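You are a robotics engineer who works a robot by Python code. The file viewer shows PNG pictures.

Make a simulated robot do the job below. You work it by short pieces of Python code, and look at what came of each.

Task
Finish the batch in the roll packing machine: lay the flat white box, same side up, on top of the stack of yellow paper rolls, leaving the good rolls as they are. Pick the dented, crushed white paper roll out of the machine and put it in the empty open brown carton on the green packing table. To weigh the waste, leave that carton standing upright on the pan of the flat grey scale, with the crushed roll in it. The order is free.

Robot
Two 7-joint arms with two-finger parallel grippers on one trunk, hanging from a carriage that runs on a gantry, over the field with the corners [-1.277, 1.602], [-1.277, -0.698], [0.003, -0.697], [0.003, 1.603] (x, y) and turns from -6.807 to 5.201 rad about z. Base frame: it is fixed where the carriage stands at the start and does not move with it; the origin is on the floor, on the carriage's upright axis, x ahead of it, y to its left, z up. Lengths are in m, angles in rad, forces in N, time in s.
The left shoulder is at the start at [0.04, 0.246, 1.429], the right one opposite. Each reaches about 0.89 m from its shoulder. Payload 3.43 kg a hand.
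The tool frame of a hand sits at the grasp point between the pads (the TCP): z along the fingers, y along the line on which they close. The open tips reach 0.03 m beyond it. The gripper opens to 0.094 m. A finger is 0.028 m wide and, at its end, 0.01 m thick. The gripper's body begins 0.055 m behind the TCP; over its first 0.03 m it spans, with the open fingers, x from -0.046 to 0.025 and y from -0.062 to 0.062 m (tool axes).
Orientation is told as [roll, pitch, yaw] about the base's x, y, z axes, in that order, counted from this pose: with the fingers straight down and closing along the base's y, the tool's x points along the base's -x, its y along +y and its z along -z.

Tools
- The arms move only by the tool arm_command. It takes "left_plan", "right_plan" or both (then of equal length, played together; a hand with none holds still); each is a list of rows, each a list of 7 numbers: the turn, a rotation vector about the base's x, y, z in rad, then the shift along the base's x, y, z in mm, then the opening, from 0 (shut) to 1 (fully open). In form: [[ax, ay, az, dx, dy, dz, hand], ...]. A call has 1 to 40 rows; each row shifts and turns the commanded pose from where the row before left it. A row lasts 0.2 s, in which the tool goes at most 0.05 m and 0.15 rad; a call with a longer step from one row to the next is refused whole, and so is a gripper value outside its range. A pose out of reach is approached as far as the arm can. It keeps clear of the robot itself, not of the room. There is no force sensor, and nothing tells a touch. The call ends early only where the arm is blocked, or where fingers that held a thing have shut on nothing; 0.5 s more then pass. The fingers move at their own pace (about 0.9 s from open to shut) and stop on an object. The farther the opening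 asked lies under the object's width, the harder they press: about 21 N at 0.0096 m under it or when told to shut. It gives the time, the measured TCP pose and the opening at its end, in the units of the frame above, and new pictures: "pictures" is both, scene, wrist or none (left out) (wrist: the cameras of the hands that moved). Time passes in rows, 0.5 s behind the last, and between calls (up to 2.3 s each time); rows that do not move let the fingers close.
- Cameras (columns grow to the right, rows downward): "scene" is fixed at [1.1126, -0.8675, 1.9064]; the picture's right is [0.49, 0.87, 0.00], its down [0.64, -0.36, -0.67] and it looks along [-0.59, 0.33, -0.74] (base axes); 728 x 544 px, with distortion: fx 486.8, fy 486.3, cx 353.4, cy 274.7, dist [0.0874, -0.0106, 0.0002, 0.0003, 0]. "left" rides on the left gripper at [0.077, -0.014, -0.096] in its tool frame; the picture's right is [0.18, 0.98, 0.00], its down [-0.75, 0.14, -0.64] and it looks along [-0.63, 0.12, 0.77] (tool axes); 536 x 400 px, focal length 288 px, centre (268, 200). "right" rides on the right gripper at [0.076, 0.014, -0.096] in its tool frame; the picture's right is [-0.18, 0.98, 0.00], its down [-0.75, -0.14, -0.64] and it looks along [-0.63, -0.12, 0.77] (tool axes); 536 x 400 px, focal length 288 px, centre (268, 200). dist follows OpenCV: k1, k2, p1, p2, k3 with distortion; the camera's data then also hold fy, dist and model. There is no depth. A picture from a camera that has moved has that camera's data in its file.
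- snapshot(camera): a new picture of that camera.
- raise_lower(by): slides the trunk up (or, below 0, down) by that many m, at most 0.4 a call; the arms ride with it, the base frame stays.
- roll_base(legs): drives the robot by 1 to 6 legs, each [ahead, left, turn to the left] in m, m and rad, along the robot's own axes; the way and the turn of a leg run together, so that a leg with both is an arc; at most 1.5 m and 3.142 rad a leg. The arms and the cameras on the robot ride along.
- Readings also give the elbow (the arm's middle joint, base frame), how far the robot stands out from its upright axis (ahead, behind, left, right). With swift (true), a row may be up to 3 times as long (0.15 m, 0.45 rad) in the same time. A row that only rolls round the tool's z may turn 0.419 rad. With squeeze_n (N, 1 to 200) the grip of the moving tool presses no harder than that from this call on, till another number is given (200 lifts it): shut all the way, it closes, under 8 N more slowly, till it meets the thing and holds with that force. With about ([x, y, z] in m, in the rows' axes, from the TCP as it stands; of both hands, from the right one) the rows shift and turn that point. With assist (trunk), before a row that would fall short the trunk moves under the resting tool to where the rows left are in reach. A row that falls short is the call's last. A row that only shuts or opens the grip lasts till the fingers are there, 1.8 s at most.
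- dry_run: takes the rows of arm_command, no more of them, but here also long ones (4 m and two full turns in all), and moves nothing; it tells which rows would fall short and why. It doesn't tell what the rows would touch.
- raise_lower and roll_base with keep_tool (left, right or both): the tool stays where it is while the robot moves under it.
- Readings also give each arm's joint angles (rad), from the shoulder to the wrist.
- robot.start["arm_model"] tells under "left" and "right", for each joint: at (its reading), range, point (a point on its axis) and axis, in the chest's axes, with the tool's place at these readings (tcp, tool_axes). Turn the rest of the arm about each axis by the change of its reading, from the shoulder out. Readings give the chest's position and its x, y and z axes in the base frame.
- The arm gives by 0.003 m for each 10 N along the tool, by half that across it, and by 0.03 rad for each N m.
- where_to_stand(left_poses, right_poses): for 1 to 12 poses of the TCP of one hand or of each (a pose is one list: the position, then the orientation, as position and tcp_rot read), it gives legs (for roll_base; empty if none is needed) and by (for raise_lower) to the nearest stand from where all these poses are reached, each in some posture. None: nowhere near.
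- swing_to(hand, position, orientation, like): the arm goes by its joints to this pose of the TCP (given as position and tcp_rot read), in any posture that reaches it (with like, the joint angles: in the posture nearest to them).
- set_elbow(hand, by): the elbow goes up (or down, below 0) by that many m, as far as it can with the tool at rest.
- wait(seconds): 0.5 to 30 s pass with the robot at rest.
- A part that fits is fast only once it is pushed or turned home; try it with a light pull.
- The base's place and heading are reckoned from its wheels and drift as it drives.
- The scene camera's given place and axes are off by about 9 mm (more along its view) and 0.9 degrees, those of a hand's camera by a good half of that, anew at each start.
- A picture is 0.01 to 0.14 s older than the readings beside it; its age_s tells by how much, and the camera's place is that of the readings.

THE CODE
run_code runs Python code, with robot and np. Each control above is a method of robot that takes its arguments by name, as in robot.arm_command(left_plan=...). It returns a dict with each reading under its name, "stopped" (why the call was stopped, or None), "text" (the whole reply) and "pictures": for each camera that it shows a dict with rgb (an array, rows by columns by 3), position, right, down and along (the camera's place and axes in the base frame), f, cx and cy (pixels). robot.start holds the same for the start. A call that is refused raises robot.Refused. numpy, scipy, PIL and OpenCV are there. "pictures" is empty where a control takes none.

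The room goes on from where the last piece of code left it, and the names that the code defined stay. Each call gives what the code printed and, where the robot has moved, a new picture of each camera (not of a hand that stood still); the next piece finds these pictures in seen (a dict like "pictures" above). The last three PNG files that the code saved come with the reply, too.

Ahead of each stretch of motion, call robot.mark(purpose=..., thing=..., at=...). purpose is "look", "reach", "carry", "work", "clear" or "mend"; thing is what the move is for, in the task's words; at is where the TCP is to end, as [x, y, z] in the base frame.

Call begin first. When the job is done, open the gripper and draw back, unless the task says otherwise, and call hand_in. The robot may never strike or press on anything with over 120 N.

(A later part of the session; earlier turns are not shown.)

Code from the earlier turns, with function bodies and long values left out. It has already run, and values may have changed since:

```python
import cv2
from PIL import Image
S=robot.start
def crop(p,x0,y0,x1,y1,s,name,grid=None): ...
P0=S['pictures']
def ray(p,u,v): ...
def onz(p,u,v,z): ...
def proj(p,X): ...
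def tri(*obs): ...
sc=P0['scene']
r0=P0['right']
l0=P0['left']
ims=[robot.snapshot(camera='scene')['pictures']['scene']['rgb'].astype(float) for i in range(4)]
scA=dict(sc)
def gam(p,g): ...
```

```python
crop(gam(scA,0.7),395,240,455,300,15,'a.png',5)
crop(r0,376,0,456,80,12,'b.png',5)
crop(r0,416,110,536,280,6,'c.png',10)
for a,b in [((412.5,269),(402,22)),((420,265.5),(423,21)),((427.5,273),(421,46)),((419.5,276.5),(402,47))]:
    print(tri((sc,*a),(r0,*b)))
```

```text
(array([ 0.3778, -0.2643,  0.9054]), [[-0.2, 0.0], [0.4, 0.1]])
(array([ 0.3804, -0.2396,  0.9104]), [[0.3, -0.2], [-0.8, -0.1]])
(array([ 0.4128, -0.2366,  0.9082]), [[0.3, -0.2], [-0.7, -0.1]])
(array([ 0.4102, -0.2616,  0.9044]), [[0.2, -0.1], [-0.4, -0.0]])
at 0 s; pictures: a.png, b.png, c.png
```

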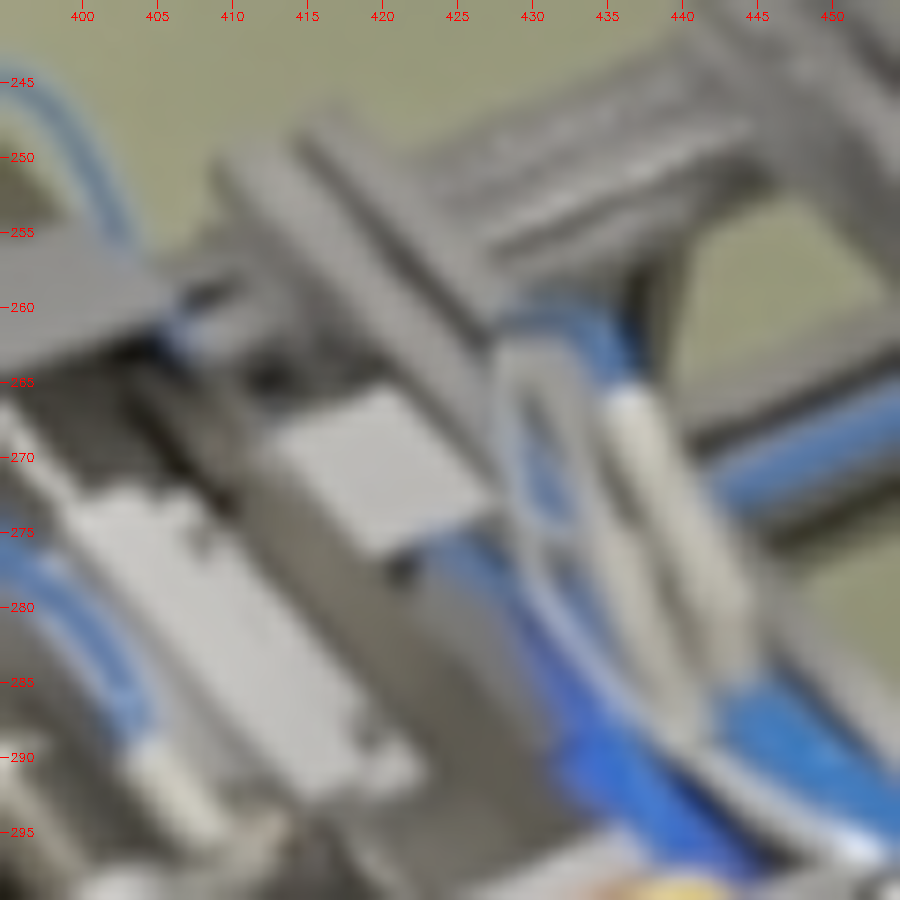

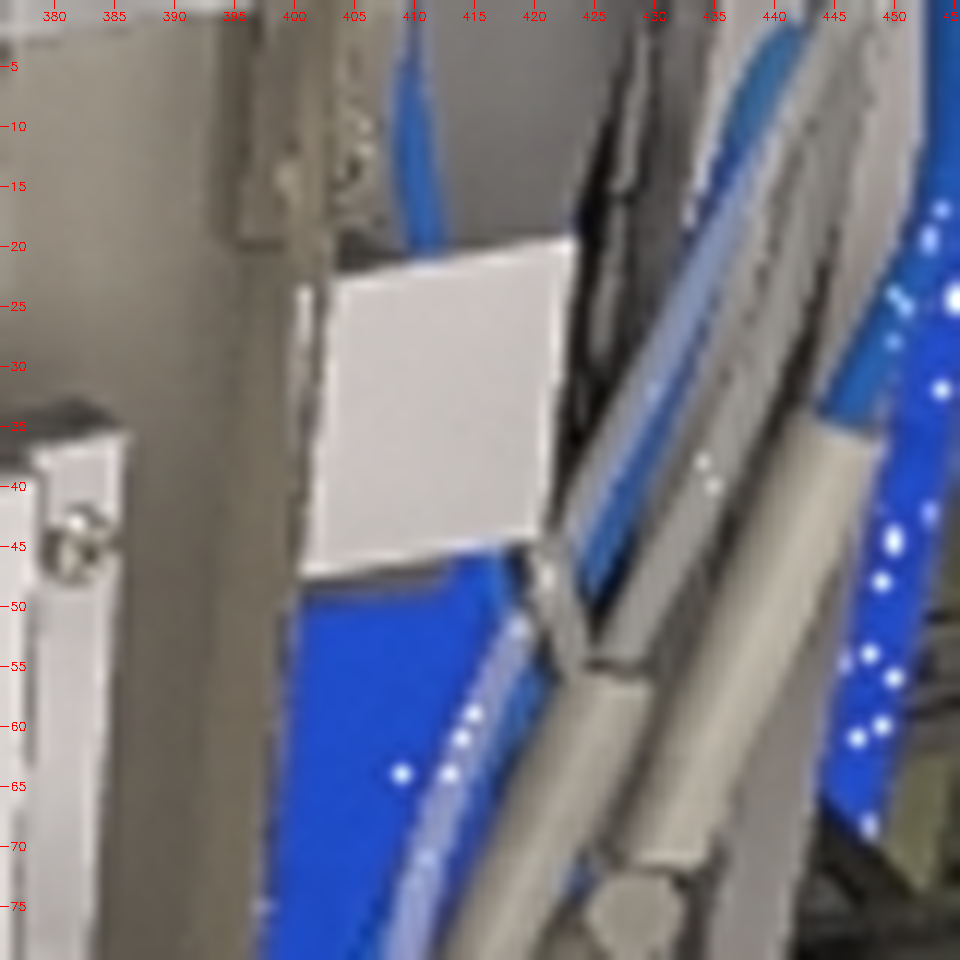

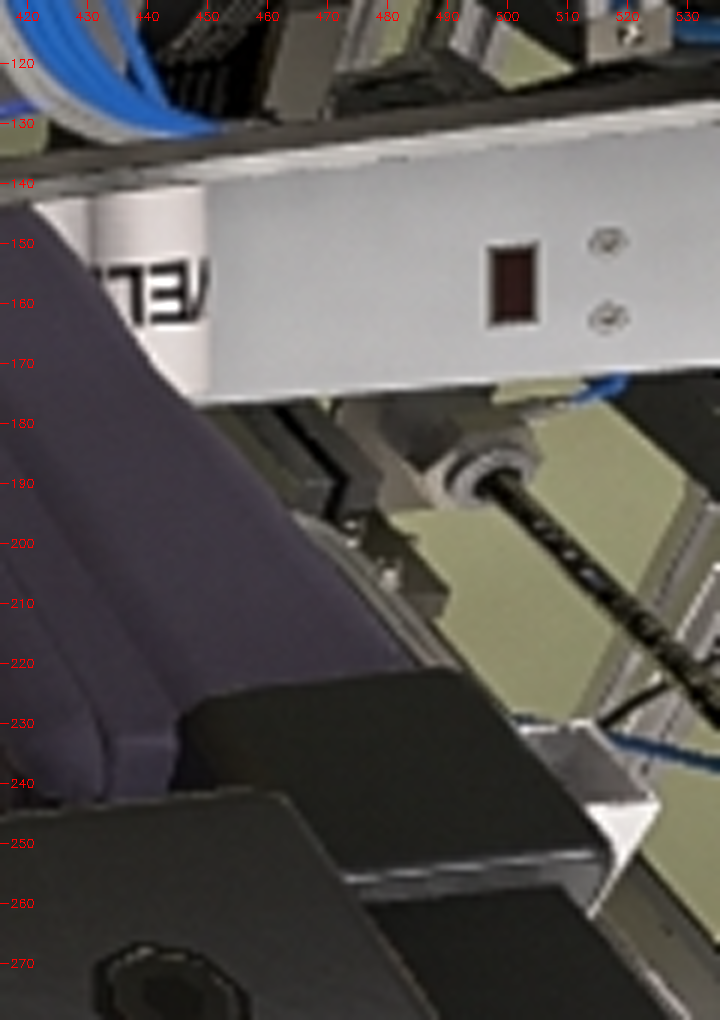

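```python
ims=[robot.snapshot(camera='right')['pictures']['right']['rgb'].astype(float) for i in range(4)]
rA=dict(r0);rA['rgb']=np.mean(ims+[r0['rgb'].astype(float)],0).astype(np.uint8)
def ortho(p,z,x0,x1,y0,y1,res=0.001,name=None,step=0.05):
    # top view: picture up = +x, picture left = +y
    xs=np.arange(x1,x0,-res);ys=np.arange(y1,y0,-res)
    X,Y=np.meshgrid(xs,ys,indexing='ij')
    Pp=np.stack([X,Y,np.full_like(X,z)],-1)-p['position']
    c2=Pp@p['along'];x=(Pp@p['right'])/c2;y=(Pp@p['down'])/c2
    if 'dist' in p:
        k1,k2,p1,p2,k3=p['dist']; r2=x*x+y*y; s=1+k1*r2+k2*r2*r2
        x,y=x*s+2*p1*x*y+p2*(r2+2*x*x), y*s+p1*(r2+2*y*y)+2*p2*x*y
    u=(p['f']*x+p['cx']).astype(np.float32);v=(p.get('fy',p['f'])*y+p['cy']).astype(np.float32)
    u[c2<=0]=-10
    im=cv2.remap(p['rgb'],u,v,cv2.INTER_CUBIC).copy()
    for xx in np.arange(np.ceil(x0/step)*step,x1,step):
        r=int((x1-xx)/res);cv2.putText(im,'%.2f'%xx,(2,r+4),0,0.4,(255,0,0),1)
        for yy in np.arange(np.ceil(y0/step)*step,y1,step):
            c=int((y1-yy)/res);cv2.drawMarker(im,(c,r),(255,0,0),cv2.MARKER_CROSS,5)
    for yy in np.arange(np.ceil(y0/step)*step,y1,step):
        c=int((y1-yy)/res);cv2.putText(im,'%.2f'%yy,(c-18,12),0,0.4,(255,0,0),1)
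    if name: Image.fromarray(im).save(name)
    return im
a=ortho(scA,0.872,0.25,0.8,-0.65,-0.15,0.0007);b=ortho(rA,0.872,0.25,0.8,-0.65,-0.15,0.0007)
Image.fromarray(np.hstack([a,b])).save('a.png')
crop(gam(scA,0.7),420,280,540,400,8,'b.png',10)
crop(rA,260,180,400,270,8,'c.png',10)
```

```text
at 0 s; pictures: a.png, b.png, c.png
```

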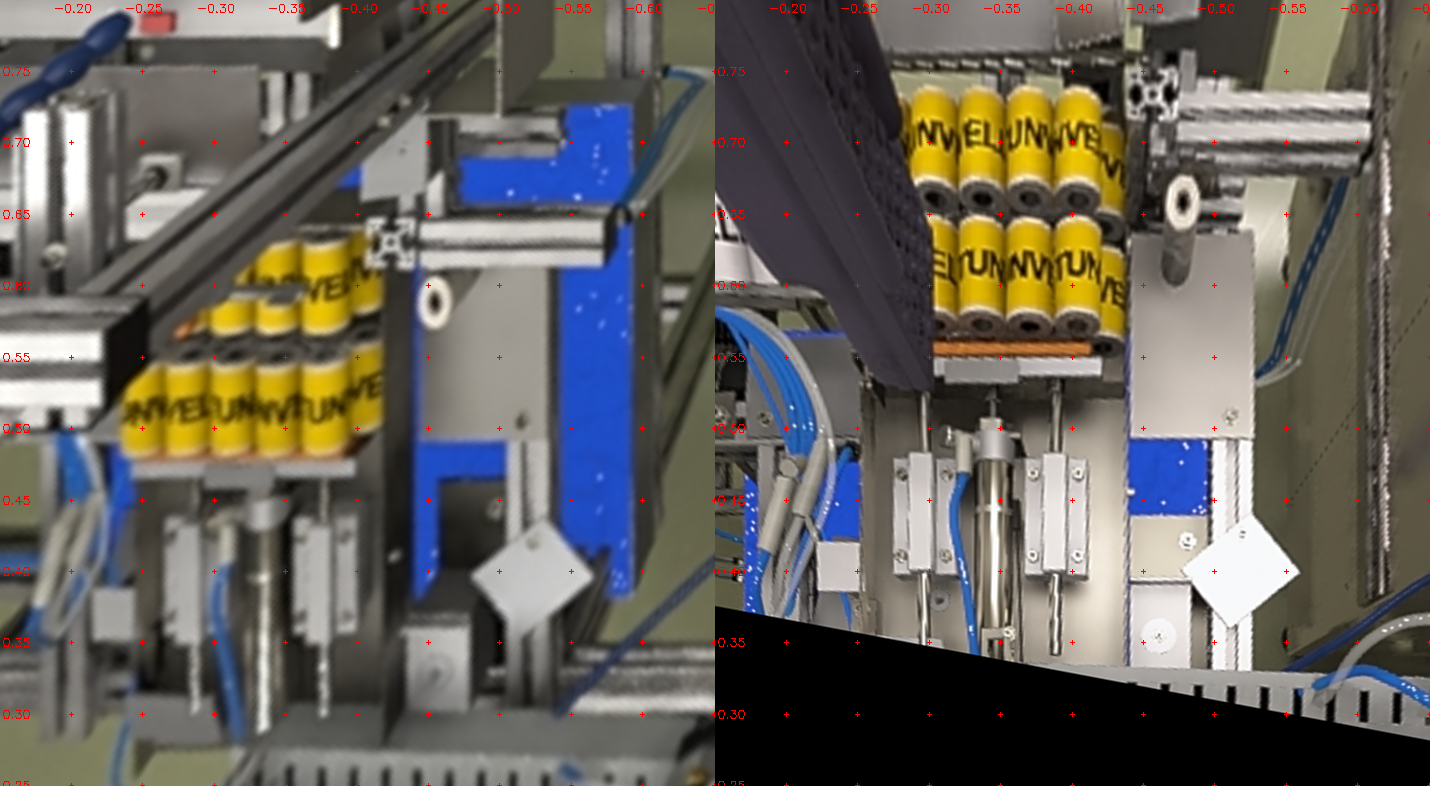

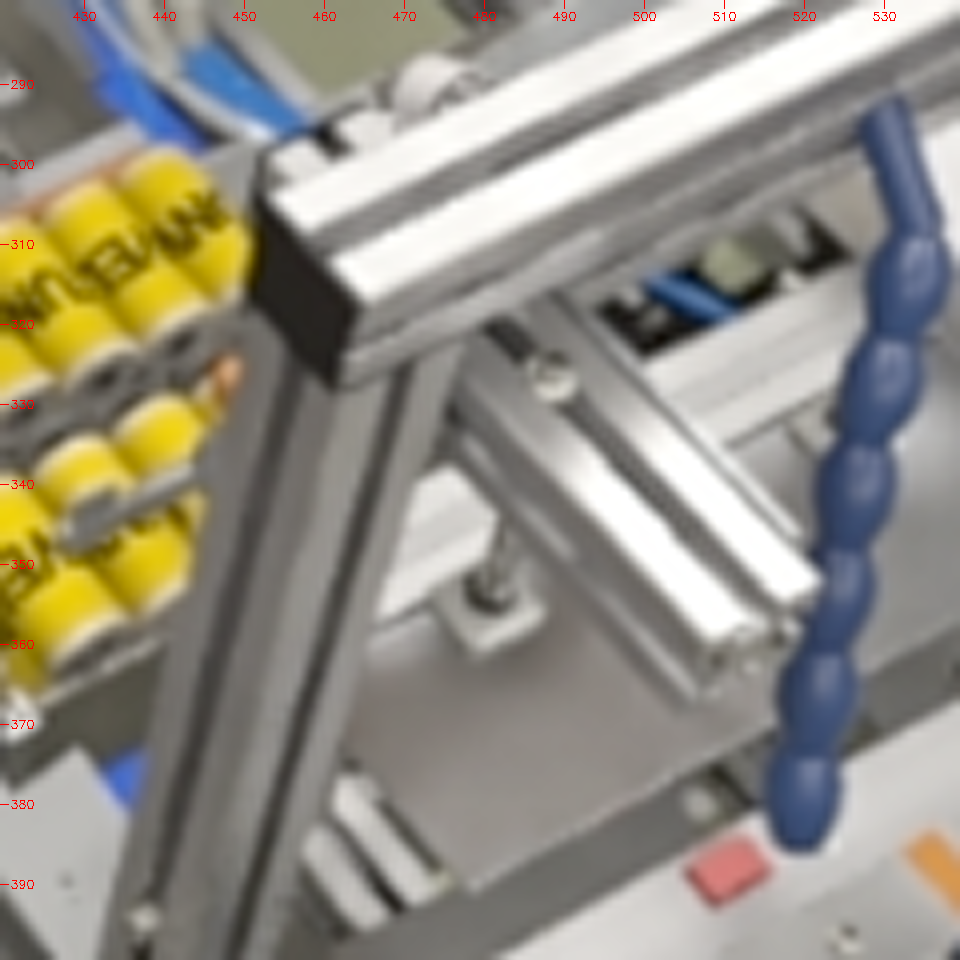

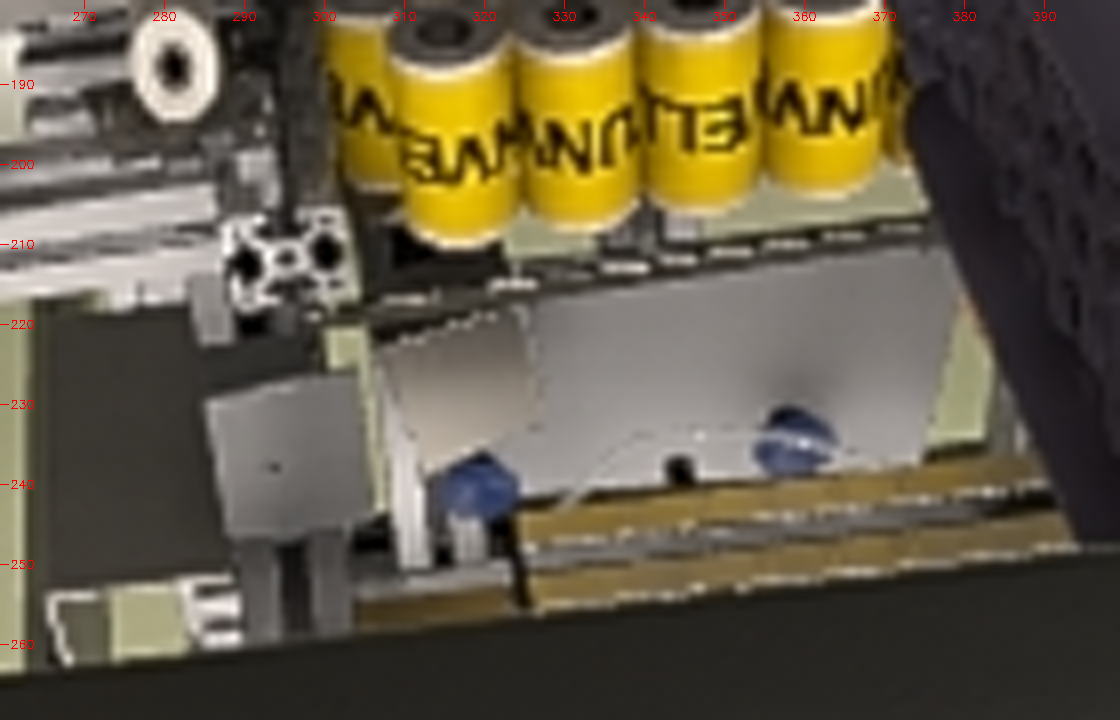

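```python
print('led',tri((sc,260.5,278),(r0,71,39)))
print('fit1',tri((sc,269,277),(r0,93,16)))
print('fit2',tri((sc,278,289),(r0,120,61)))
print('dot',tri((sc,428,389.5),(r0,294,238)))
print('blk',tri((sc,599,345),(r0,525,243)),tri((sc,591,338),(r0,514,230)))
for z in (0.95,1.0,1.05): print('front beam',z,onz(sc,196,290,z),onz(sc,567,159,z))
for z in (0.7,0.75,0.8): print('tables',z,onz(sc,122,377,z),onz(sc,190,304,z),onz(sc,215,262,z),onz(sc,593,149,z),onz(sc,680,137,z))
crop(gam(l0,0.7),270,100,450,280,6,'a.png',10)
crop(scA,0,220,80,310,10,'b.png',10)
crop(gam(scA,0.6),560,180,728,420,5,'c.png',10)
```

```text
led (array([ 0.3008, -0.6681,  1.0097]), [[2.1, 0.9], [-6.1, -2.2]])
fit1 (array([ 0.2865, -0.6433,  0.9867]), [[1.9, 0.7], [-5.2, -2.2]])
fit2 (array([ 0.3354, -0.6384,  0.9867]), [[2.4, 0.7], [-5.6, -1.9]])
dot (array([ 0.7289, -0.4655,  0.9572]), [[0.5, -0.2], [-0.5, -0.1]])
blk (array([ 0.8132, -0.0235,  0.958 ]), [[8.5, -9.2], [-17.5, -4.5]]) (array([ 0.7912, -0.0296,  0.9459]), [[4.9, -5.0], [-9.7, -2.5]])
front beam 0.95 [ 0.1993 -0.8172  0.95  ] [0.2444 0.4327 0.95  ]
front beam 1.0 [ 0.247  -0.8199  1.    ] [0.2898 0.3647 1.    ]
front beam 1.05 [ 0.2947 -0.8225  1.05  ] [0.3351 0.2967 1.05  ]
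tables 0.7 [ 0.1723 -1.0731  0.7   ] [ 0.0083 -0.8378  0.7   ] [-0.1313 -0.7105  0.7   ] [0.0189 0.9172 0.7   ] [0.1397 1.2883 0.7   ]
tables 0.75 [ 0.2113 -1.0646  0.75  ] [ 0.0541 -0.839   0.75  ] [-0.0798 -0.717   0.75  ] [0.0642 0.8432 0.75  ] [0.18   1.1989 0.75  ]
tables 0.8 [ 0.2502 -1.0561  0.8   ] [ 0.0998 -0.8402  0.8   ] [-0.0282 -0.7235  0.8   ] [0.1095 0.7693 0.8   ] [0.2204 1.1096 0.8   ]
at 0 s; pictures: a.png, b.png, c.png
```

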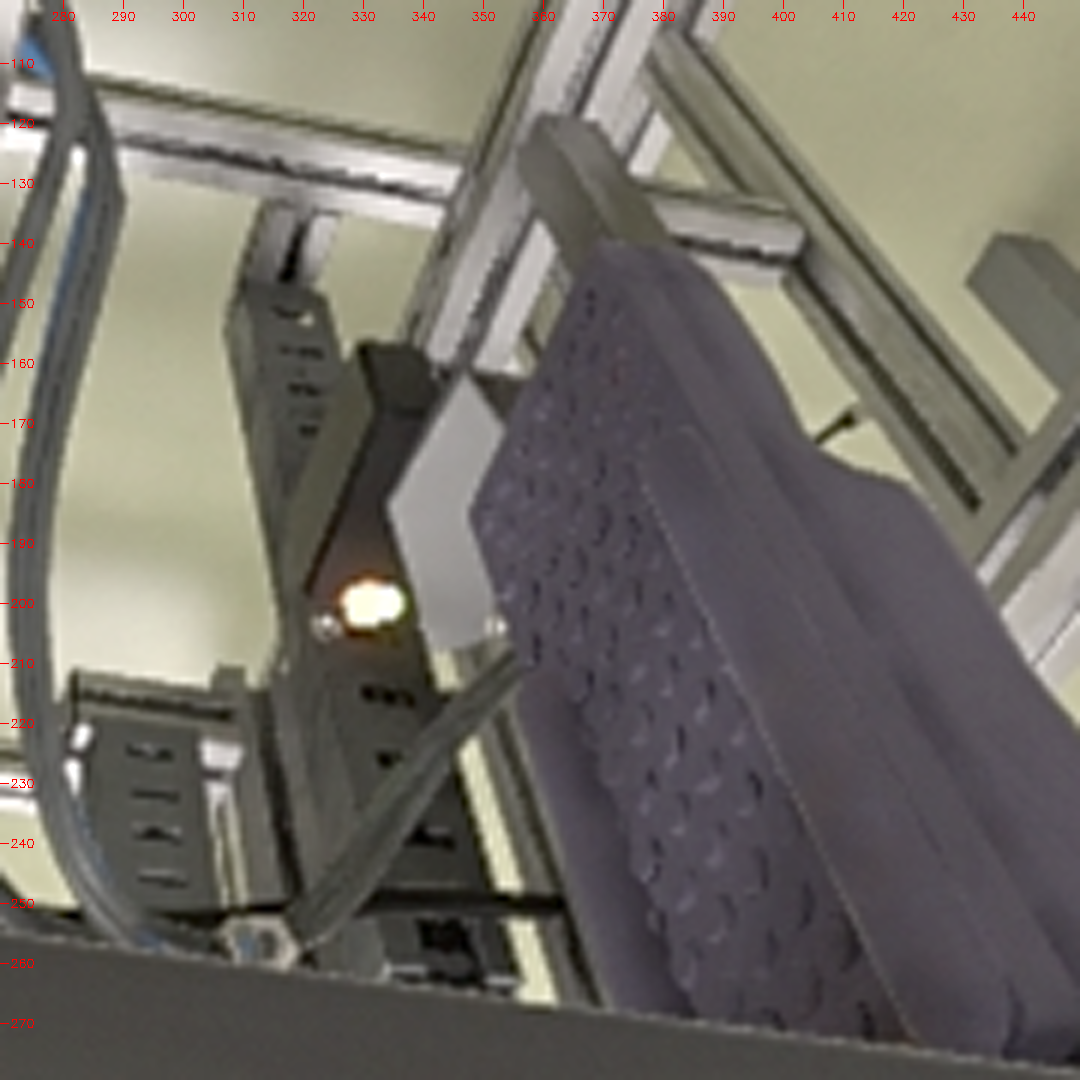

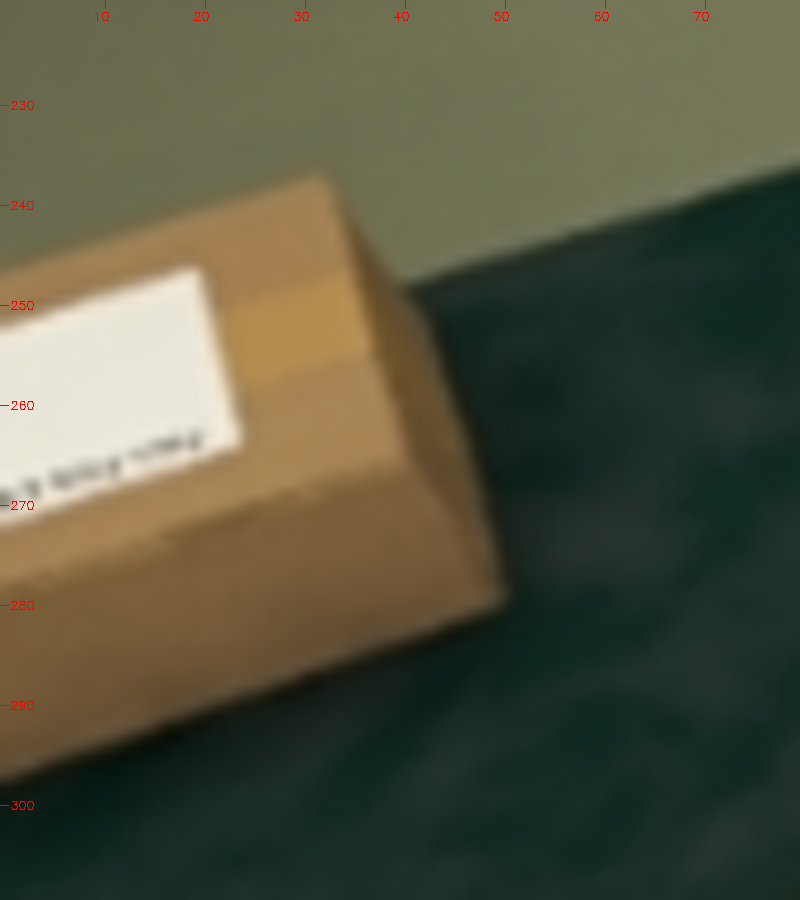

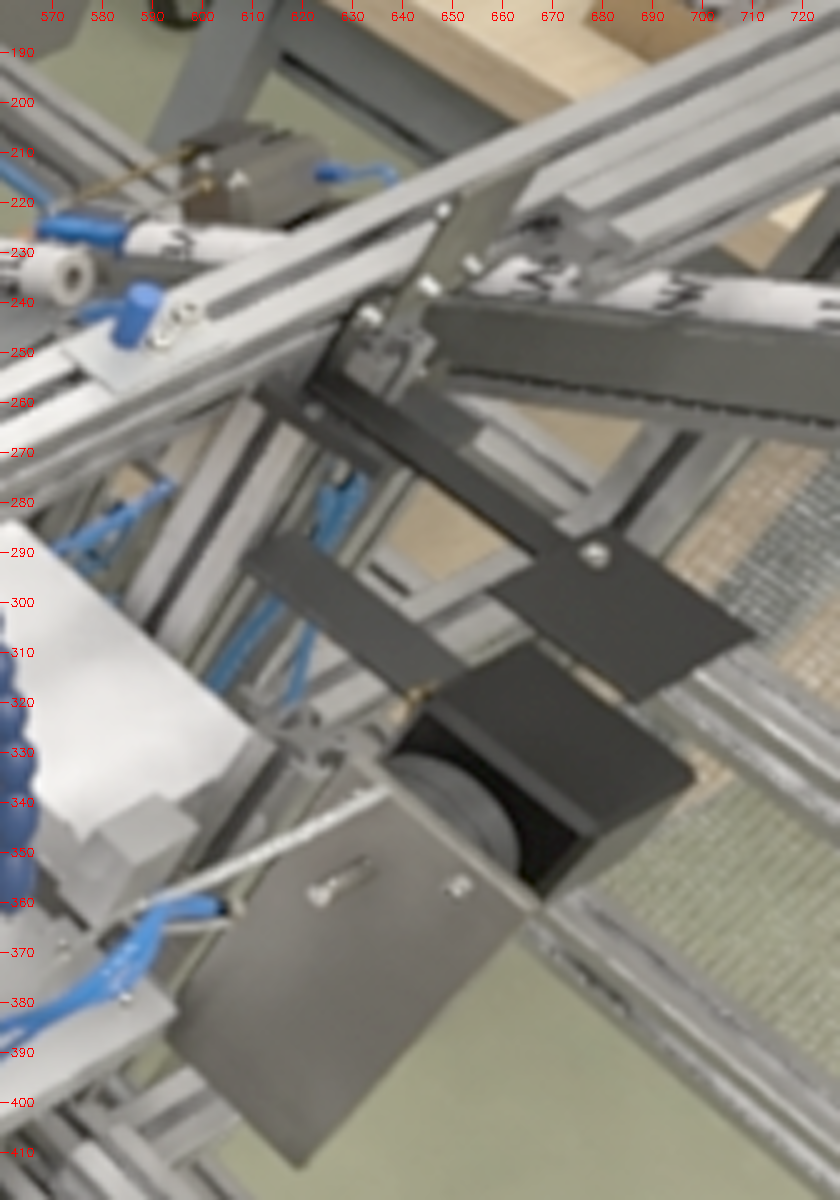

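```python
from scipy.spatial.transform import Rotation as Rot, Slerp
from scipy.interpolate import PchipInterpolator
last=S
cmd={h:[np.array(S[h+'_position'],float),Rot.from_euler('xyz',S[h+'_tcp_rot']),1.0] for h in('left','right')}
def plan(h,wps,v=0.042,w=0.13,n=None,rnd=0.04,start=None):
    # wps: list of (pos, rpy or None, opening or None); corners rounded, eased ends
    p,R,g=start or cmd[h]
    Ps=[p];Rs=[R];Gs=[g]
    for q,e,o in wps:
        Ps.append(np.array(q,float));Rs.append(Rs[-1] if e is None else (e if isinstance(e,Rot) else Rot.from_euler('xyz',e)));Gs.append(Gs[-1] if o is None else o)
    T=[0]
    for i in range(1,len(Ps)):
        T.append(T[-1]+max(np.linalg.norm(Ps[i]-Ps[i-1])/v,(Rs[i]*Rs[i-1].inv()).magnitude()/w,1e-3))
    T=np.array(T);sl=Slerp(T,Rot.concatenate(Rs));Ps=np.array(Ps)
    def pos(t):
        lin=lambda t:np.array([np.interp(t,T,Ps[:,k]) for k in range(3)])
        for i in range(1,len(T)-1):
            r=min(rnd/v,(T[i]-T[i-1])/2,(T[i+1]-T[i])/2)
            if abs(t-T[i])<r:
                s=(t-T[i]+r)/(2*r);return (1-s)**2*lin(T[i]-r)+2*s*(1-s)*Ps[i]+s*s*lin(T[i]+r)
        return lin(t)
    N=n or max(int(np.ceil(T[-1]+1)),2)
    wt=np.ones(N);wt[0]=wt[-1]=0.5
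    ts=np.minimum(np.cumsum(wt)/wt.sum()*T[-1],T[-1])
    rows=[];pp,RR=p,R
    for t in ts:
        q=pos(t);Q=sl(t)
        rows.append([*map(float,(Q*RR.inv()).as_rotvec()),*map(float,(q-pp)*1000),float(np.interp(t,T,Gs))]);pp,RR=q,Q
    return rows,[pp,RR,Gs[-1]]
def show(r,hs=('left','right')):
    print('stopped:',r['stopped'],'clock',r['clock'],'base',r['robot x, y, heading'],'chest',r['chest position'])
    for h in hs: print(h,r[h+'_position'],r[h+'_tcp_rot'],'w',r[h+'_grip_width'],'elbow',r[h+'_elbow'],'q',r[h+'_joint angles'])
def go(h,wps,kw={},**k):
    global last
    rows,end=plan(h,wps,**k)
    last=robot.arm_command(**{h+'_plan':rows},**kw);cmd[h]=end;show(last,(h,))
    if last['stopped']: print(last['text'])
    return last
def dry(h,wps,**k):
    rows,end=plan(h,wps,**k);r=robot.dry_run(**{h+'_plan':rows});print(len(rows),r['text']);return r
def sync(r,hs=('left','right')):
    for h in hs: cmd[h][0]=np.array(r[h+'_position'],float);cmd[h][1]=Rot.from_euler('xyz',r[h+'_tcp_rot'])
W=[((0.386,-0.05,1.1),None,None),((0.37,0.10,1.27),(0,0,0),None)]
d=dry('left',W)
```

```text
9 left hand would fall short: row 2, 3, 4, 5, 6, 7, 8, 9 (row 2: joint 6 at its end (1 is at the shoulder); short by 0.016 m and 0.0 rad; another posture of the arm reaches the last pose; with assist the robot looks for a place from which the rows are in reach)
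at 0 s; pictures: scene
```

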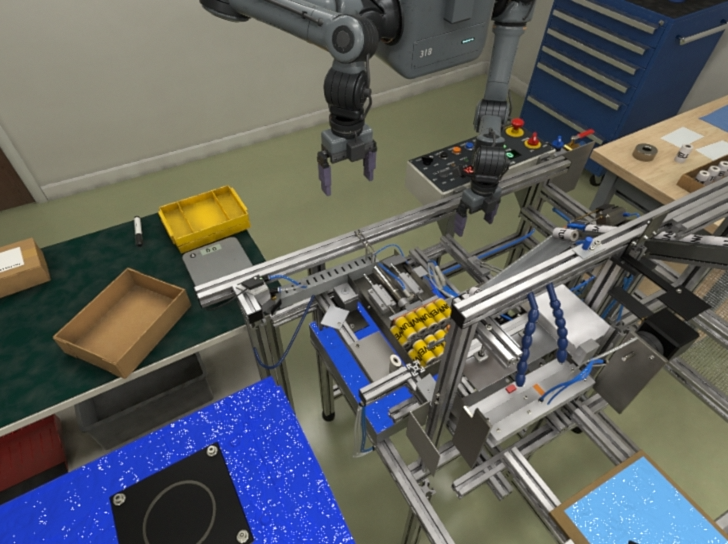

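```python
AM=S['arm_model'];R0=np.diag([-1.,1,-1])
def fk(h,q):
    m=AM[h];T=np.eye(4);pts=[]
    for i in range(7):
        p=np.array(m['point'][i]);a=np.array(m['axis'][i]);a/=np.linalg.norm(a)
        pts.append(T[:3,:3]@p+T[:3,3])
        R=Rot.from_rotvec(a*(q[i]-m['at'][i])).as_matrix();M=np.eye(4);M[:3,:3]=R;M[:3,3]=p-R@p;T=T@M
    return T[:3,:3]@np.array(m['tcp'])+T[:3,3],T[:3,:3]@np.array(m['tool_axes']).T,np.array(pts)
for p,e in [((0.45,0.10,1.25),(0,-0.5,0.3)),((0.45,0.10,1.25),(0,-0.7,0.6)),((0.45,0.0,1.22),(0,-0.5,0)),((0.42,0.25,1.25),(0,-0.7,0.8)),((0.45,0.45,1.25),(0,-0.6,1.0)),((0.45,0.45,1.3),(0,-0.75,1.0)),((0.45,0.2,1.25),(0,-0.7,0.4))]:
    print(p,e);dry('left',[((0.42,-0.06,1.15),(-0.1,-0.4,0),None),(p,e,None)])
print(robot.where_to_stand(right_poses=[[0.616,-0.474,0.92,0,0,0],[0.616,-0.474,1.05,0,0,0]])['text'])
print(robot.where_to_stand(left_poses=[[0.616,-0.474,0.92,0,0,0],[0.616,-0.474,1.05,0,0,0]])['text'])
```

```text
(0.45, 0.1, 1.25) (0, -0.5, 0.3)
10 left hand would fall short: row 6, 7, 8, 9, 10 (row 6: joint 6 at its end (1 is at the shoulder); short by 0.01 m and 0.017 rad; another posture of the arm reaches the last pose; with assist the robot looks for a place from which the rows are in reach)
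(0.45, 0.1, 1.25) (0, -0.7, 0.6)
11 left hand would fall short: row 6, 7, 8, 9, 10, 11 (row 6: joint 6 at its end (1 is at the shoulder); short by 0.004 m and 0.017 rad; another posture of the arm reaches the last pose; with assist the robot looks for a place from which the rows are in reach)
(0.45, 0.0, 1.22) (0, -0.5, 0)
7 left hand would fall short: row 6, 7 (row 6: joint 6 at its end (1 is at the shoulder); short by 0.023 m and 0.035 rad; another posture of the arm reaches the last pose; with assist the robot looks for a place from which the rows are in reach)
(0.42, 0.25, 1.25) (0, -0.7, 0.8)
13 left hand would fall short: row 6, 7, 8, 9, 10, 11, 12, 13 (row 6: joint 6 at its end (1 is at the shoulder); short by 0.009 m and 0.017 rad; another posture of the arm reaches the last pose; with assist the robot looks for a place from which the rows are in reach)
(0.45, 0.45, 1.25) (0, -0.6, 1.0)
18 left hand would fall short: row 7, 8, 9, 10, 11, 12, 13, 14, 15, 16, 17, 18 (row 7: joint 6 at its end (1 is at the shoulder); short by 0.023 m and 0.052 rad; another posture of the arm reaches the last pose; with assist the robot looks for a place from which the rows are in reach)
(0.45, 0.45, 1.3) (0, -0.75, 1.0)
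18 left hand would fall short: row 7, 8, 9, 10, 11, 12, 13, 14, 15, 16, 17, 18 (row 7: joint 6 at its end (1 is at the shoulder); short by 0.038 m and 0.087 rad; another posture of the arm reaches the last pose; with assist the robot looks for a place from which the rows are in reach)
(0.45, 0.2, 1.25) (0, -0.7, 0.4)
12 left hand would fall short: row 7, 8, 9, 10, 11, 12 (row 7: joint 6 at its end (1 is at the shoulder); short by 0.012 m and 0.017 rad; another posture of the arm reaches the last pose; with assist the robot looks for a place from which the rows are in reach)
legs: [[0.0, -0.075, 0.0], [0.0, 0.0, 0.262]]
by: -0.2
legs: [[0.0, -0.375, 0.0], [0.0, 0.0, -0.524]]
by: -0.2
at 0 s; pictures: scene
```

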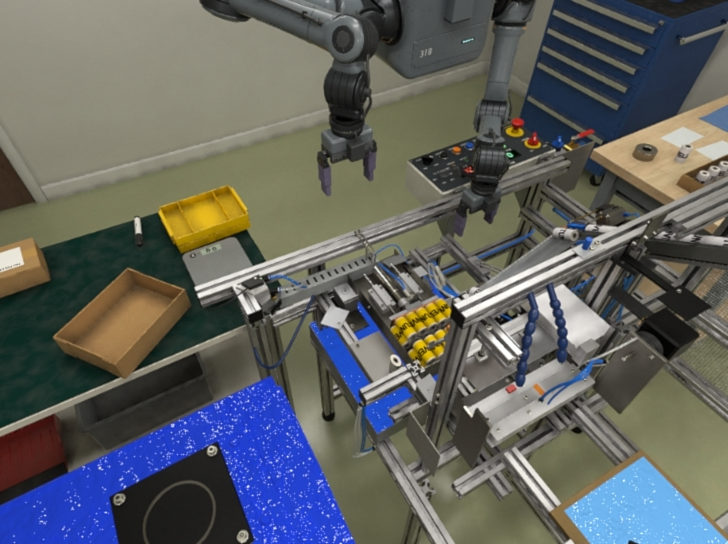

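```python
def onplane(p,u,v,k,val):
    o,d=ray(p,u,v); return o+d*(val-o[k])/d[k]
for z in (0.95,0.98,1.01):
    a=onz(sc,442,194,z);b=onplane(sc,408,161,1,a[1]);c=onz(sc,555,150,z)
    e=onz(sc,514,131,z);print(z,a,b,c,'estop base',e,'top',onplane(sc,517,121,0,e[0]))
for p,e in [((0.42,-0.03,1.15),(0,-0.6,0.9)),((0.42,0.0,1.18),(0,-0.7,0.9)),((0.45,0.1,1.18),(0,-0.7,0.9)),((0.45,0.1,1.15),(0,-0.6,1.1)),((0.45,0.2,1.15),(0,-0.6,1.1)),((0.45,0.2,1.2),(0,-0.8,0.9)),((0.45,0.2,1.12),(0,-0.6,1.0))]:
    print(p,e);d=dry('left',[(p,e,None)])
print(d.keys())
```

```text
0.95 [ 0.1888 -0.0312  0.95  ] [-0.0032 -0.0312  0.9566] [0.186  0.4373 0.95  ] estop base [0.0256 0.4006 0.95  ] top [0.0256 0.4014 0.9885]
0.98 [ 0.2177 -0.0574  0.98  ] [ 0.0318 -0.0574  0.9864] [0.215  0.3964 0.98  ] estop base [0.0597 0.3608 0.98  ] top [0.0597 0.3616 1.0173]
1.01 [ 0.2467 -0.0837  1.01  ] [ 0.0668 -0.0837  1.0162] [0.2441 0.3555 1.01  ] estop base [0.0938 0.3211 1.01  ] top [0.0938 0.3218 1.0461]
(0.42, -0.03, 1.15) (0, -0.6, 0.9)
10 left hand would fall short: row 5, 6, 7, 8, 9, 10 (row 5: joint 6 at its end (1 is at the shoulder); short by 0.014 m and 0.087 rad; another posture of the arm reaches the last pose; with assist the robot looks for a place from which the rows are in reach)
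(0.42, 0.0, 1.18) (0, -0.7, 0.9)
10 left hand would fall short: row 4, 5, 6, 7, 8, 9, 10 (row 4: joint 6 at its end (1 is at the shoulder); short by 0.009 m and 0.052 rad; another posture of the arm reaches the last pose; with assist the robot looks for a place from which the rows are in reach)
(0.45, 0.1, 1.18) (0, -0.7, 0.9)
10 left hand would fall short: row 4, 5, 6, 7, 8, 9, 10 (row 4: joint 6 at its end (1 is at the shoulder); short by 0.008 m and 0.035 rad; another posture of the arm reaches the last pose; with assist the robot looks for a place from which the rows are in reach)
(0.45, 0.1, 1.15) (0, -0.6, 1.1)
11 left hand would fall short: row 5, 6, 7, 8, 9, 10, 11 (row 5: joint 6 at its end (1 is at the shoulder); short by 0.024 m and 0.122 rad; another posture of the arm reaches the last pose; with assist the robot looks for a place from which the rows are in reach)
(0.45, 0.2, 1.15) (0, -0.6, 1.1)
11 left hand would fall short: row 5, 6, 7, 8, 9, 10, 11 (row 5: joint 6 at its end (1 is at the shoulder); short by 0.032 m and 0.122 rad; another posture of the arm reaches the last pose; with assist the robot looks for a place from which the rows are in reach)
(0.45, 0.2, 1.2) (0, -0.8, 0.9)
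11 left hand would fall short: row 4, 5, 6, 7, 8, 9, 10, 11 (row 4: joint 6 at its end (1 is at the shoulder); short by 0.008 m and 0.017 rad; another posture of the arm reaches the last pose; with assist the robot looks for a place from which the rows are in reach)
(0.45, 0.2, 1.12) (0, -0.6, 1.0)
10 left hand would fall short: row 6, 7, 8, 9, 10 (row 6: joint 6 at its end (1 is at the shoulder); short by 0.03 m and 0.122 rad; another posture of the arm reaches the last pose; with assist the robot looks for a place from which the rows are in reach)
dict_keys(['stopped', 'text', 'left hand would fall short', 'pictures'])
at 0 s; pictures: scene
```

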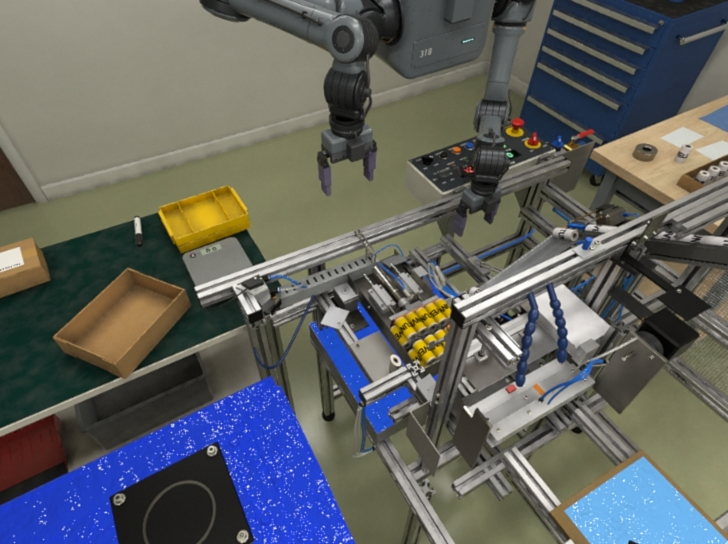

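```python
from scipy.optimize import least_squares
def chestT(r=None):
    r=r or last
    return np.array(r['chest position'],float),np.array(r['chest axes'],float).T
def ik(h,p,e,q0,C=None,wq=0.02):
    c,A=C or chestT()
    Rt=A.T@(e if isinstance(e,Rot) else Rot.from_euler('xyz',e)).as_matrix()@R0;pt=A.T@(np.array(p)-c)
    lo,hi=np.array(AM[h]['range']).T
    def f(q,w):
        P,R,_=fk(h,q);return np.r_[(P-pt)*10,Rot.from_matrix(R@Rt.T).as_rotvec()*2,w*(q-q0)]
    s=least_squares(f,np.clip(q0,lo+0.04,hi-0.04),bounds=(lo+0.03,hi-0.03),args=(wq,))
    return s.x,np.linalg.norm(s.fun[:6])
ql=np.array(S['left_joint angles']);c,A=chestT()
for p,e in [((0.42,0.42,1.27),(0,-0.7,1.1)),((0.40,0.35,1.27),(0,-0.6,1.1)),((0.42,0.5,1.25),(0,-0.6,1.15))]:
  for q0 in ([0.6,1.3,-0.5,2,0.8,-0.5,0],[1.2,0.8,-1.3,1.8,0.8,-1,0],[0,1.9,0,2.1,1.2,-0.4,-1],[1.5,1.2,-1.5,2,1,-1,1]):
    q,err=ik('left',p,e,np.array(q0))
    tr=[fk('left',ql+(q-ql)*t) for t in np.linspace(0,1,21)]
    tp=np.array([t[0] for t in tr])+c;el=np.array([t[2][3] for t in tr])+c
    u=(tp[-1]-tp[0]);u/=np.linalg.norm(u);dev=np.linalg.norm(np.cross(tp-tp[0],u),axis=1).max()
    print(p,q.round(2),round(err,3),'dev',dev.round(3),'tcp xmax/min',tp[:,0].max().round(3),tp[:,0].min().round(3),'zmin',tp[:,2].min().round(3),'elb zmin',el[:,2].min().round(3),'estop',np.linalg.norm(el-[0.07,0.35,1.03],axis=1).min().round(3),'elbow',el[-1])
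```

```text
(0.42, 0.42, 1.27) [ 0.05  0.61  0.1   2.41  0.01 -1.98  1.05] 0.399 dev 0.091 tcp xmax/min 0.457 0.386 zmin 1.0 elb zmin 1.098 estop 0.087 elbow [0.0846 0.445  1.1555]
(0.42, 0.42, 1.27) [ 0.05  0.61  0.1   2.41  0.01 -1.98  1.05] 0.399 dev 0.091 tcp xmax/min 0.457 0.386 zmin 1.0 elb zmin 1.098 estop 0.087 elbow [0.0846 0.445  1.1555]
(0.42, 0.42, 1.27) [ 0.05  0.62  0.1   2.41  0.02 -1.98  1.05] 0.399 dev 0.091 tcp xmax/min 0.457 0.386 zmin 1.0 elb zmin 1.098 estop 0.087 elbow [0.0844 0.4459 1.1561]
(0.42, 0.42, 1.27) [ 0.05  0.61  0.1   2.41  0.01 -1.98  1.05] 0.399 dev 0.091 tcp xmax/min 0.457 0.386 zmin 1.0 elb zmin 1.098 estop 0.087 elbow [0.0845 0.4454 1.1557]
(0.4, 0.35, 1.27) [ 0.03  0.55 -0.01  2.48  0.01 -1.98  1.16] 0.692 dev 0.075 tcp xmax/min 0.448 0.386 zmin 1.0 elb zmin 1.097 estop 0.083 elbow [0.0808 0.4241 1.1409]
(0.4, 0.35, 1.27) [ 0.03  0.55 -0.01  2.48  0.01 -1.98  1.16] 0.692 dev 0.075 tcp xmax/min 0.448 0.386 zmin 1.0 elb zmin 1.097 estop 0.083 elbow [0.0808 0.4241 1.141 ]
(0.4, 0.35, 1.27) [ 0.03  0.55 -0.01  2.48  0.01 -1.98  1.15] 0.692 dev 0.075 tcp xmax/min 0.448 0.386 zmin 1.0 elb zmin 1.097 estop 0.083 elbow [0.0807 0.4248 1.1414]
(0.4, 0.35, 1.27) [ 0.03  0.55 -0.01  2.48  0.01 -1.98  1.16] 0.692 dev 0.075 tcp xmax/min 0.448 0.386 zmin 1.0 elb zmin 1.097 estop 0.083 elbow [0.0808 0.4246 1.1413]
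(0.42, 0.5, 1.25) [ 0.09  0.5   0.32  2.25  0.01 -1.98  0.84] 0.249 dev 0.097 tcp xmax/min 0.472 0.386 zmin 0.999 elb zmin 1.099 estop 0.09 elbow [0.0953 0.4191 1.1403]
(0.42, 0.5, 1.25) [ 0.09  0.5   0.32  2.25  0.01 -1.98  0.84] 0.249 dev 0.097 tcp xmax/min 0.472 0.386 zmin 0.999 elb zmin 1.099 estop 0.09 elbow [0.0953 0.419  1.1403]
(0.42, 0.5, 1.25) [ 0.09  0.51  0.32  2.25  0.02 -1.98  0.84] 0.249 dev 0.098 tcp xmax/min 0.472 0.386 zmin 0.999 elb zmin 1.099 estop 0.09 elbow [0.0949 0.42   1.1408]
(0.42, 0.5, 1.25) [ 0.09  0.5   0.32  2.25  0.01 -1.98  0.84] 0.249 dev 0.097 tcp xmax/min 0.472 0.386 zmin 0.999 elb zmin 1.099 estop 0.09 elbow [0.0953 0.4191 1.1404]
at 0 s; pictures: none, as the robot has not moved
```

```python
CAM={'left':(np.array([0.077,-0.014,-0.096]),np.array([0.185,0.983,0]),np.array([-0.754,0.142,-0.641]),np.array([-0.63,0.119,0.767])),
     'right':(np.array([0.076,0.014,-0.096]),np.array([-0.185,0.983,0]),np.array([-0.754,-0.142,-0.641]),np.array([-0.63,-0.119,0.767]))}
def cam_at(h,P,Rm):
    o,r,d,a=CAM[h];return dict(position=P+Rm@o,right=Rm@r,down=Rm@d,along=Rm@a,f=287.7,cx=268,cy=200)
mask=np.zeros((400,536),np.uint8)
cv2.fillPoly(mask,[np.array([(0,0),(0,200),(130,100),(160,100),(160,165),(125,232),(362,265),(348,185),(370,140),(536,280),(536,0)])],1)
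def cover(cm,pts,m=mask):
    X=pts-cm['position'];z=X@cm['along'];u=(X@cm['right'])/z*287.7+268;v=(X@cm['down'])/z*287.7+200
    ok=(z>0)&(u>=0)&(u<535)&(v>=0)&(v<399)
    return m[v[ok].astype(int),u[ok].astype(int)].sum()/len(pts)
tab=np.array([(x,y,0.8) for x in np.linspace(0.12,1.0,10) for y in np.linspace(0.8,1.7,10)])
rng=np.random.default_rng(0);lo,hi=np.array(AM['left']['range']).T
res=[]
for it in range(260):
    p=(rng.uniform(0.25,0.45),rng.uniform(0.3,0.75),rng.uniform(1.2,1.4));e=(0,rng.uniform(-0.9,-0.3),rng.uniform(0.7,1.4))
    q0=np.array([0.8,1.5,-0.6,1.9,0.6,-0.7,0.3])+rng.normal(0,0.5,7)
    q,err=ik('left',p,e,q0)
    if err>0.01: continue
    tr=[fk('left',ql+(q-ql)*t) for t in np.linspace(0,1,21)]
    tp=np.array([t[0] for t in tr])+c;el=np.array([t[2][3] for t in tr])+c
    u=(tp[-1]-tp[0]);u/=np.linalg.norm(u);dev=np.linalg.norm(np.cross(tp-tp[0],u),axis=1).max()
    res.append((cover(cam_at('left',tp[-1],tr[-1][1]),tab),np.round(p,2),np.round(e,2),q.round(2),dev.round(2),tp[:,0].max().round(2),np.linalg.norm(el-[0.07,0.35,1.03],axis=1).min().round(3),el[-1].round(2)))
res.sort(key=lambda r:-r[0])
for r in [r for r in res if r[6]>0.11 and r[7][2]>1.28][:25]:print(r)
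```

```text
(np.float64(0.97), array([0.4 , 0.31, 1.23]), array([ 0.  , -0.74,  1.31]), array([ 2.29,  0.29, -2.45,  2.24, -1.44,  0.09, -1.78]), np.float64(0.28), np.float64(0.46), np.float64(0.201), array([0.3 , 0.32, 1.63]))
(np.float64(0.86), array([0.28, 0.57, 1.23]), array([ 0.  , -0.56,  0.94]), array([ 0.61,  2.2 , -0.86,  2.4 , -1.  , -0.32,  2.96]), np.float64(0.21), np.float64(0.52), np.float64(0.122), array([-0.05,  0.54,  1.59]))
(np.float64(0.81), array([0.29, 0.66, 1.32]), array([ 0.  , -0.66,  0.91]), array([ 0.66,  2.36, -0.85,  2.19, -0.88, -0.13,  2.7 ]), np.float64(0.25), np.float64(0.55), np.float64(0.124), array([-0.08,  0.5 ,  1.62]))
(np.float64(0.8), array([0.33, 0.54, 1.22]), array([ 0.  , -0.66,  0.7 ]), array([ 0.76,  2.02, -0.93,  2.4 , -1.01, -0.48,  2.73]), np.float64(0.18), np.float64(0.54), np.float64(0.132), array([-0.03,  0.56,  1.53]))
(np.float64(0.8), array([0.34, 0.62, 1.24]), array([ 0.  , -0.51,  0.79]), array([ 0.96,  1.93, -0.99,  2.08, -1.21, -0.25,  2.58]), np.float64(0.22), np.float64(0.58), np.float64(0.145), array([-0.03,  0.57,  1.5 ]))
(np.float64(0.78), array([0.33, 0.73, 1.29]), array([ 0.  , -0.33,  0.72]), array([ 0.76,  1.86, -0.66,  1.51, -1.41,  0.05,  2.07]), np.float64(0.27), np.float64(0.58), np.float64(0.135), array([0.  , 0.58, 1.5 ]))
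(np.float64(0.77), array([0.26, 0.72, 1.21]), array([ 0.  , -0.38,  0.97]), array([ 0.97,  2.07, -1.2 ,  1.86, -1.08, -0.07,  2.42]), np.float64(0.26), np.float64(0.57), np.float64(0.142), array([-0.07,  0.56,  1.52]))
(np.float64(0.72), array([0.37, 0.73, 1.28]), array([ 0.  , -0.67,  0.95]), array([ 1.08,  1.86, -1.01,  1.77, -1.21, -0.37,  2.42]), np.float64(0.24), np.float64(0.61), np.float64(0.152), array([-0.01,  0.58,  1.48]))
(np.float64(0.71), array([0.37, 0.73, 1.21]), array([ 0.  , -0.6 ,  1.22]), array([ 0.55,  1.76, -0.68,  1.67, -1.22, -0.41,  2.76]), np.float64(0.22), np.float64(0.54), np.float64(0.124), array([0.04, 0.58, 1.48]))
(np.float64(0.69), array([0.28, 0.63, 1.26]), array([ 0.  , -0.79,  1.3 ]), array([ 2.26,  2.09, -2.42,  2.33,  1.28, -1.98,  0.29]), np.float64(0.26), np.float64(0.56), np.float64(0.185), array([-0.06,  0.55,  1.31]))
(np.float64(0.66), array([0.33, 0.71, 1.32]), array([ 0.  , -0.68,  1.23]), array([ 0.56,  2.02, -0.59,  1.89, -1.3 , -0.31,  2.9 ]), np.float64(0.24), np.float64(0.55), np.float64(0.121), array([-0.01,  0.56,  1.55]))
(np.float64(0.58), array([0.32, 0.68, 1.3 ]), array([ 0.  , -0.85,  1.01]), array([ 0.85,  2.1 , -0.92,  2.16, -1.06, -0.51,  2.74]), np.float64(0.22), np.float64(0.56), np.float64(0.137), array([-0.06,  0.55,  1.54]))
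(np.float64(0.56), array([0.36, 0.58, 1.38]), array([ 0. , -0.8,  0.8]), array([ 0.78,  1.97, -0.43,  2.25, -1.44, -0.3 ,  2.81]), np.float64(0.23), np.float64(0.59), np.float64(0.135), array([-0.02,  0.56,  1.53]))
(np.float64(0.5), array([0.31, 0.7 , 1.25]), array([ 0. , -0.9,  1.2]), array([ 0.74,  2.  , -0.97,  2.1 , -1.12, -0.71,  2.96]), np.float64(0.21), np.float64(0.53), np.float64(0.131), array([-0.03,  0.57,  1.53]))
(np.float64(0.44), array([0.25, 0.71, 1.37]), array([ 0.  , -0.84,  1.18]), array([ 0.52,  2.54, -0.87,  2.18, -0.8 , -0.23,  2.92]), np.float64(0.27), np.float64(0.52), np.float64(0.116), array([-0.07,  0.46,  1.67]))
at 0 s; pictures: none, as the robot has not moved
```

```python
def trace(h,qa,qb,C=None,n=11):
    c,A=C or chestT()
    for t in np.linspace(0,1,n):
        P,R,J=fk(h,qa+(qb-qa)*t);P=A@P+c;R=A@R
        print('%.1f'%t,'tcp',P.round(3),'dir',R[:,2].round(2),'cam',(P+R@CAM[h][0]).round(2),'elb',(A@J[3]+c).round(3))
for p,e in [((0.32,0.56,1.25),(0,-0.62,0.75)),((0.28,0.56,1.22),(0,-0.55,0.8))]:
    q,err=ik('left',p,e,np.array([0.6,2.0,-0.8,2.35,-1.0,-0.48,2.6]));print(q,err,cover(cam_at('left',np.array(p),Rot.from_euler('xyz',e).as_matrix()@R0),tab))
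    trace('left',ql,q)
print(onplane(sc,565,233,0,0.57),onplane(sc,610,205,0,0.57),onplane(sc,410,78,0,0.09))
```

```text
[ 0.6891  2.1297 -0.83    2.3841 -1.0034 -0.3378  2.7761] 5.9598602350047446e-05 0.8
0.0 tcp [ 0.386 -0.066  1.   ] dir [ 0. -0. -1.] cam [ 0.31 -0.08  1.1 ] elb [0.127 0.174 1.108]
0.1 tcp [0.443 0.018 0.985] dir [ 0.23  0.09 -0.97] cam [ 0.35 -0.01  1.06] elb [0.145 0.251 1.105]
0.2 tcp [0.489 0.099 0.993] dir [ 0.43  0.15 -0.89] cam [0.38 0.06 1.04] elb [0.158 0.327 1.12 ]
0.3 tcp [0.522 0.174 1.016] dir [ 0.58  0.18 -0.8 ] cam [0.41 0.13 1.04] elb [0.163 0.4   1.151]
0.4 tcp [0.54  0.243 1.047] dir [ 0.68  0.18 -0.71] cam [0.43 0.2  1.06] elb [0.161 0.465 1.196]
0.5 tcp [0.541 0.305 1.082] dir [ 0.73  0.17 -0.66] cam [0.43 0.26 1.09] elb [0.148 0.518 1.253]
0.6 tcp [0.527 0.364 1.117] dir [ 0.75  0.16 -0.65] cam [0.41 0.32 1.12] elb [0.125 0.557 1.317]
0.7 tcp [0.497 0.42  1.15 ] dir [ 0.72  0.18 -0.67] cam [0.38 0.37 1.16] elb [0.092 0.581 1.384]
0.8 tcp [0.452 0.472 1.183] dir [ 0.66  0.23 -0.72] cam [0.34 0.41 1.2 ] elb [0.051 0.587 1.451]
0.9 tcp [0.393 0.521 1.216] dir [ 0.56  0.3  -0.77] cam [0.3  0.45 1.24] elb [0.004 0.575 1.512]
1.0 tcp [0.32 0.56 1.25] dir [ 0.43  0.4  -0.81] cam [0.24 0.47 1.28] elb [-0.046  0.547  1.566]
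[ 0.7039  2.1967 -0.9782  2.4265 -0.9201 -0.3368  2.7753] 0.00011278598202110704 0.83
0.0 tcp [ 0.386 -0.066  1.   ] dir [ 0. -0. -1.] cam [ 0.31 -0.08  1.1 ] elb [0.127 0.174 1.108]
0.1 tcp [0.441 0.017 0.985] dir [ 0.24  0.09 -0.97] cam [ 0.35 -0.01  1.06] elb [0.145 0.253 1.105]
0.2 tcp [0.484 0.097 0.991] dir [ 0.43  0.16 -0.89] cam [0.38 0.06 1.04] elb [0.158 0.331 1.121]
0.3 tcp [0.514 0.171 1.01 ] dir [ 0.58  0.18 -0.79] cam [0.4  0.13 1.04] elb [0.163 0.405 1.154]
0.4 tcp [0.527 0.239 1.037] dir [ 0.67  0.18 -0.72] cam [0.41 0.2  1.05] elb [0.159 0.471 1.201]
0.5 tcp [0.525 0.303 1.067] dir [ 0.72  0.17 -0.67] cam [0.41 0.26 1.07] elb [0.144 0.524 1.26 ]
0.6 tcp [0.507 0.364 1.097] dir [ 0.72  0.16 -0.67] cam [0.39 0.32 1.1 ] elb [0.119 0.562 1.326]
0.7 tcp [0.472 0.422 1.127] dir [ 0.69  0.18 -0.7 ] cam [0.36 0.37 1.14] elb [0.083 0.583 1.395]
0.8 tcp [0.422 0.476 1.157] dir [ 0.62  0.23 -0.75] cam [0.32 0.42 1.18] elb [0.04  0.586 1.462]
0.9 tcp [0.358 0.524 1.188] dir [ 0.51  0.3  -0.81] cam [0.26 0.45 1.22] elb [-0.01   0.57   1.523]
1.0 tcp [0.28 0.56 1.22] dir [ 0.36  0.37 -0.85] cam [0.21 0.47 1.26] elb [-0.062  0.537  1.575]
[0.57   0.0526 1.0522] [0.57   0.1897 1.0862] [ 0.09   -0.1221  1.2977]
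at 0 s; pictures: none, as the robot has not moved
```

```python
for p,e in [((0.42,-0.08,1.17),(-0.2,-0.5,0)),((0.42,-0.08,1.2),(-0.3,-0.55,0)),((0.42,-0.09,1.2),(-0.45,-0.45,0.3)),((0.42,-0.08,1.17),(-0.35,-0.4,0.3)),((0.42,-0.08,1.15),(-0.25,-0.35,0.2))]:
    print(p,e);d=dry('left',[(p,e,None)]);q,err=ik('left',p,e,ql);print(q,err,fk('left',q)[2][3]+c)
```

```text
(0.42, -0.08, 1.17) (-0.2, -0.5, 0)
6 every row is in reach
[ 0.3699 -0.0381 -0.8771  2.0351  0.0222 -1.8282  0.8407] 0.00015607622251246036 [0.1806 0.2104 1.1213]
(0.42, -0.08, 1.2) (-0.3, -0.55, 0)
6 every row is in reach
[ 0.328  -0.0702 -0.8152  2.1085  0.0195 -1.792   0.7556] 0.0001225762378814461 [0.1685 0.2009 1.1173]
(0.42, -0.09, 1.2) (-0.45, -0.45, 0.3)
7 every row is in reach
[ 0.3703 -0.0552 -0.874   2.0871  0.1183 -1.7813  1.0114] 0.00023262704537480535 [0.1805 0.2047 1.122 ]
(0.42, -0.08, 1.17) (-0.35, -0.4, 0.3)
6 every row is in reach
[ 0.368  -0.0389 -0.8827  2.0358  0.1229 -1.8262  1.0351] 0.0002230919968566596 [0.1798 0.21   1.121 ]
(0.42, -0.08, 1.15) (-0.25, -0.35, 0.2)
5 every row is in reach
[ 0.3455 -0.081  -0.8474  1.97    0.1041 -1.8697  0.9343] 0.00014990426266839958 [0.173  0.1966 1.1199]
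at 0 s; pictures: scene
```

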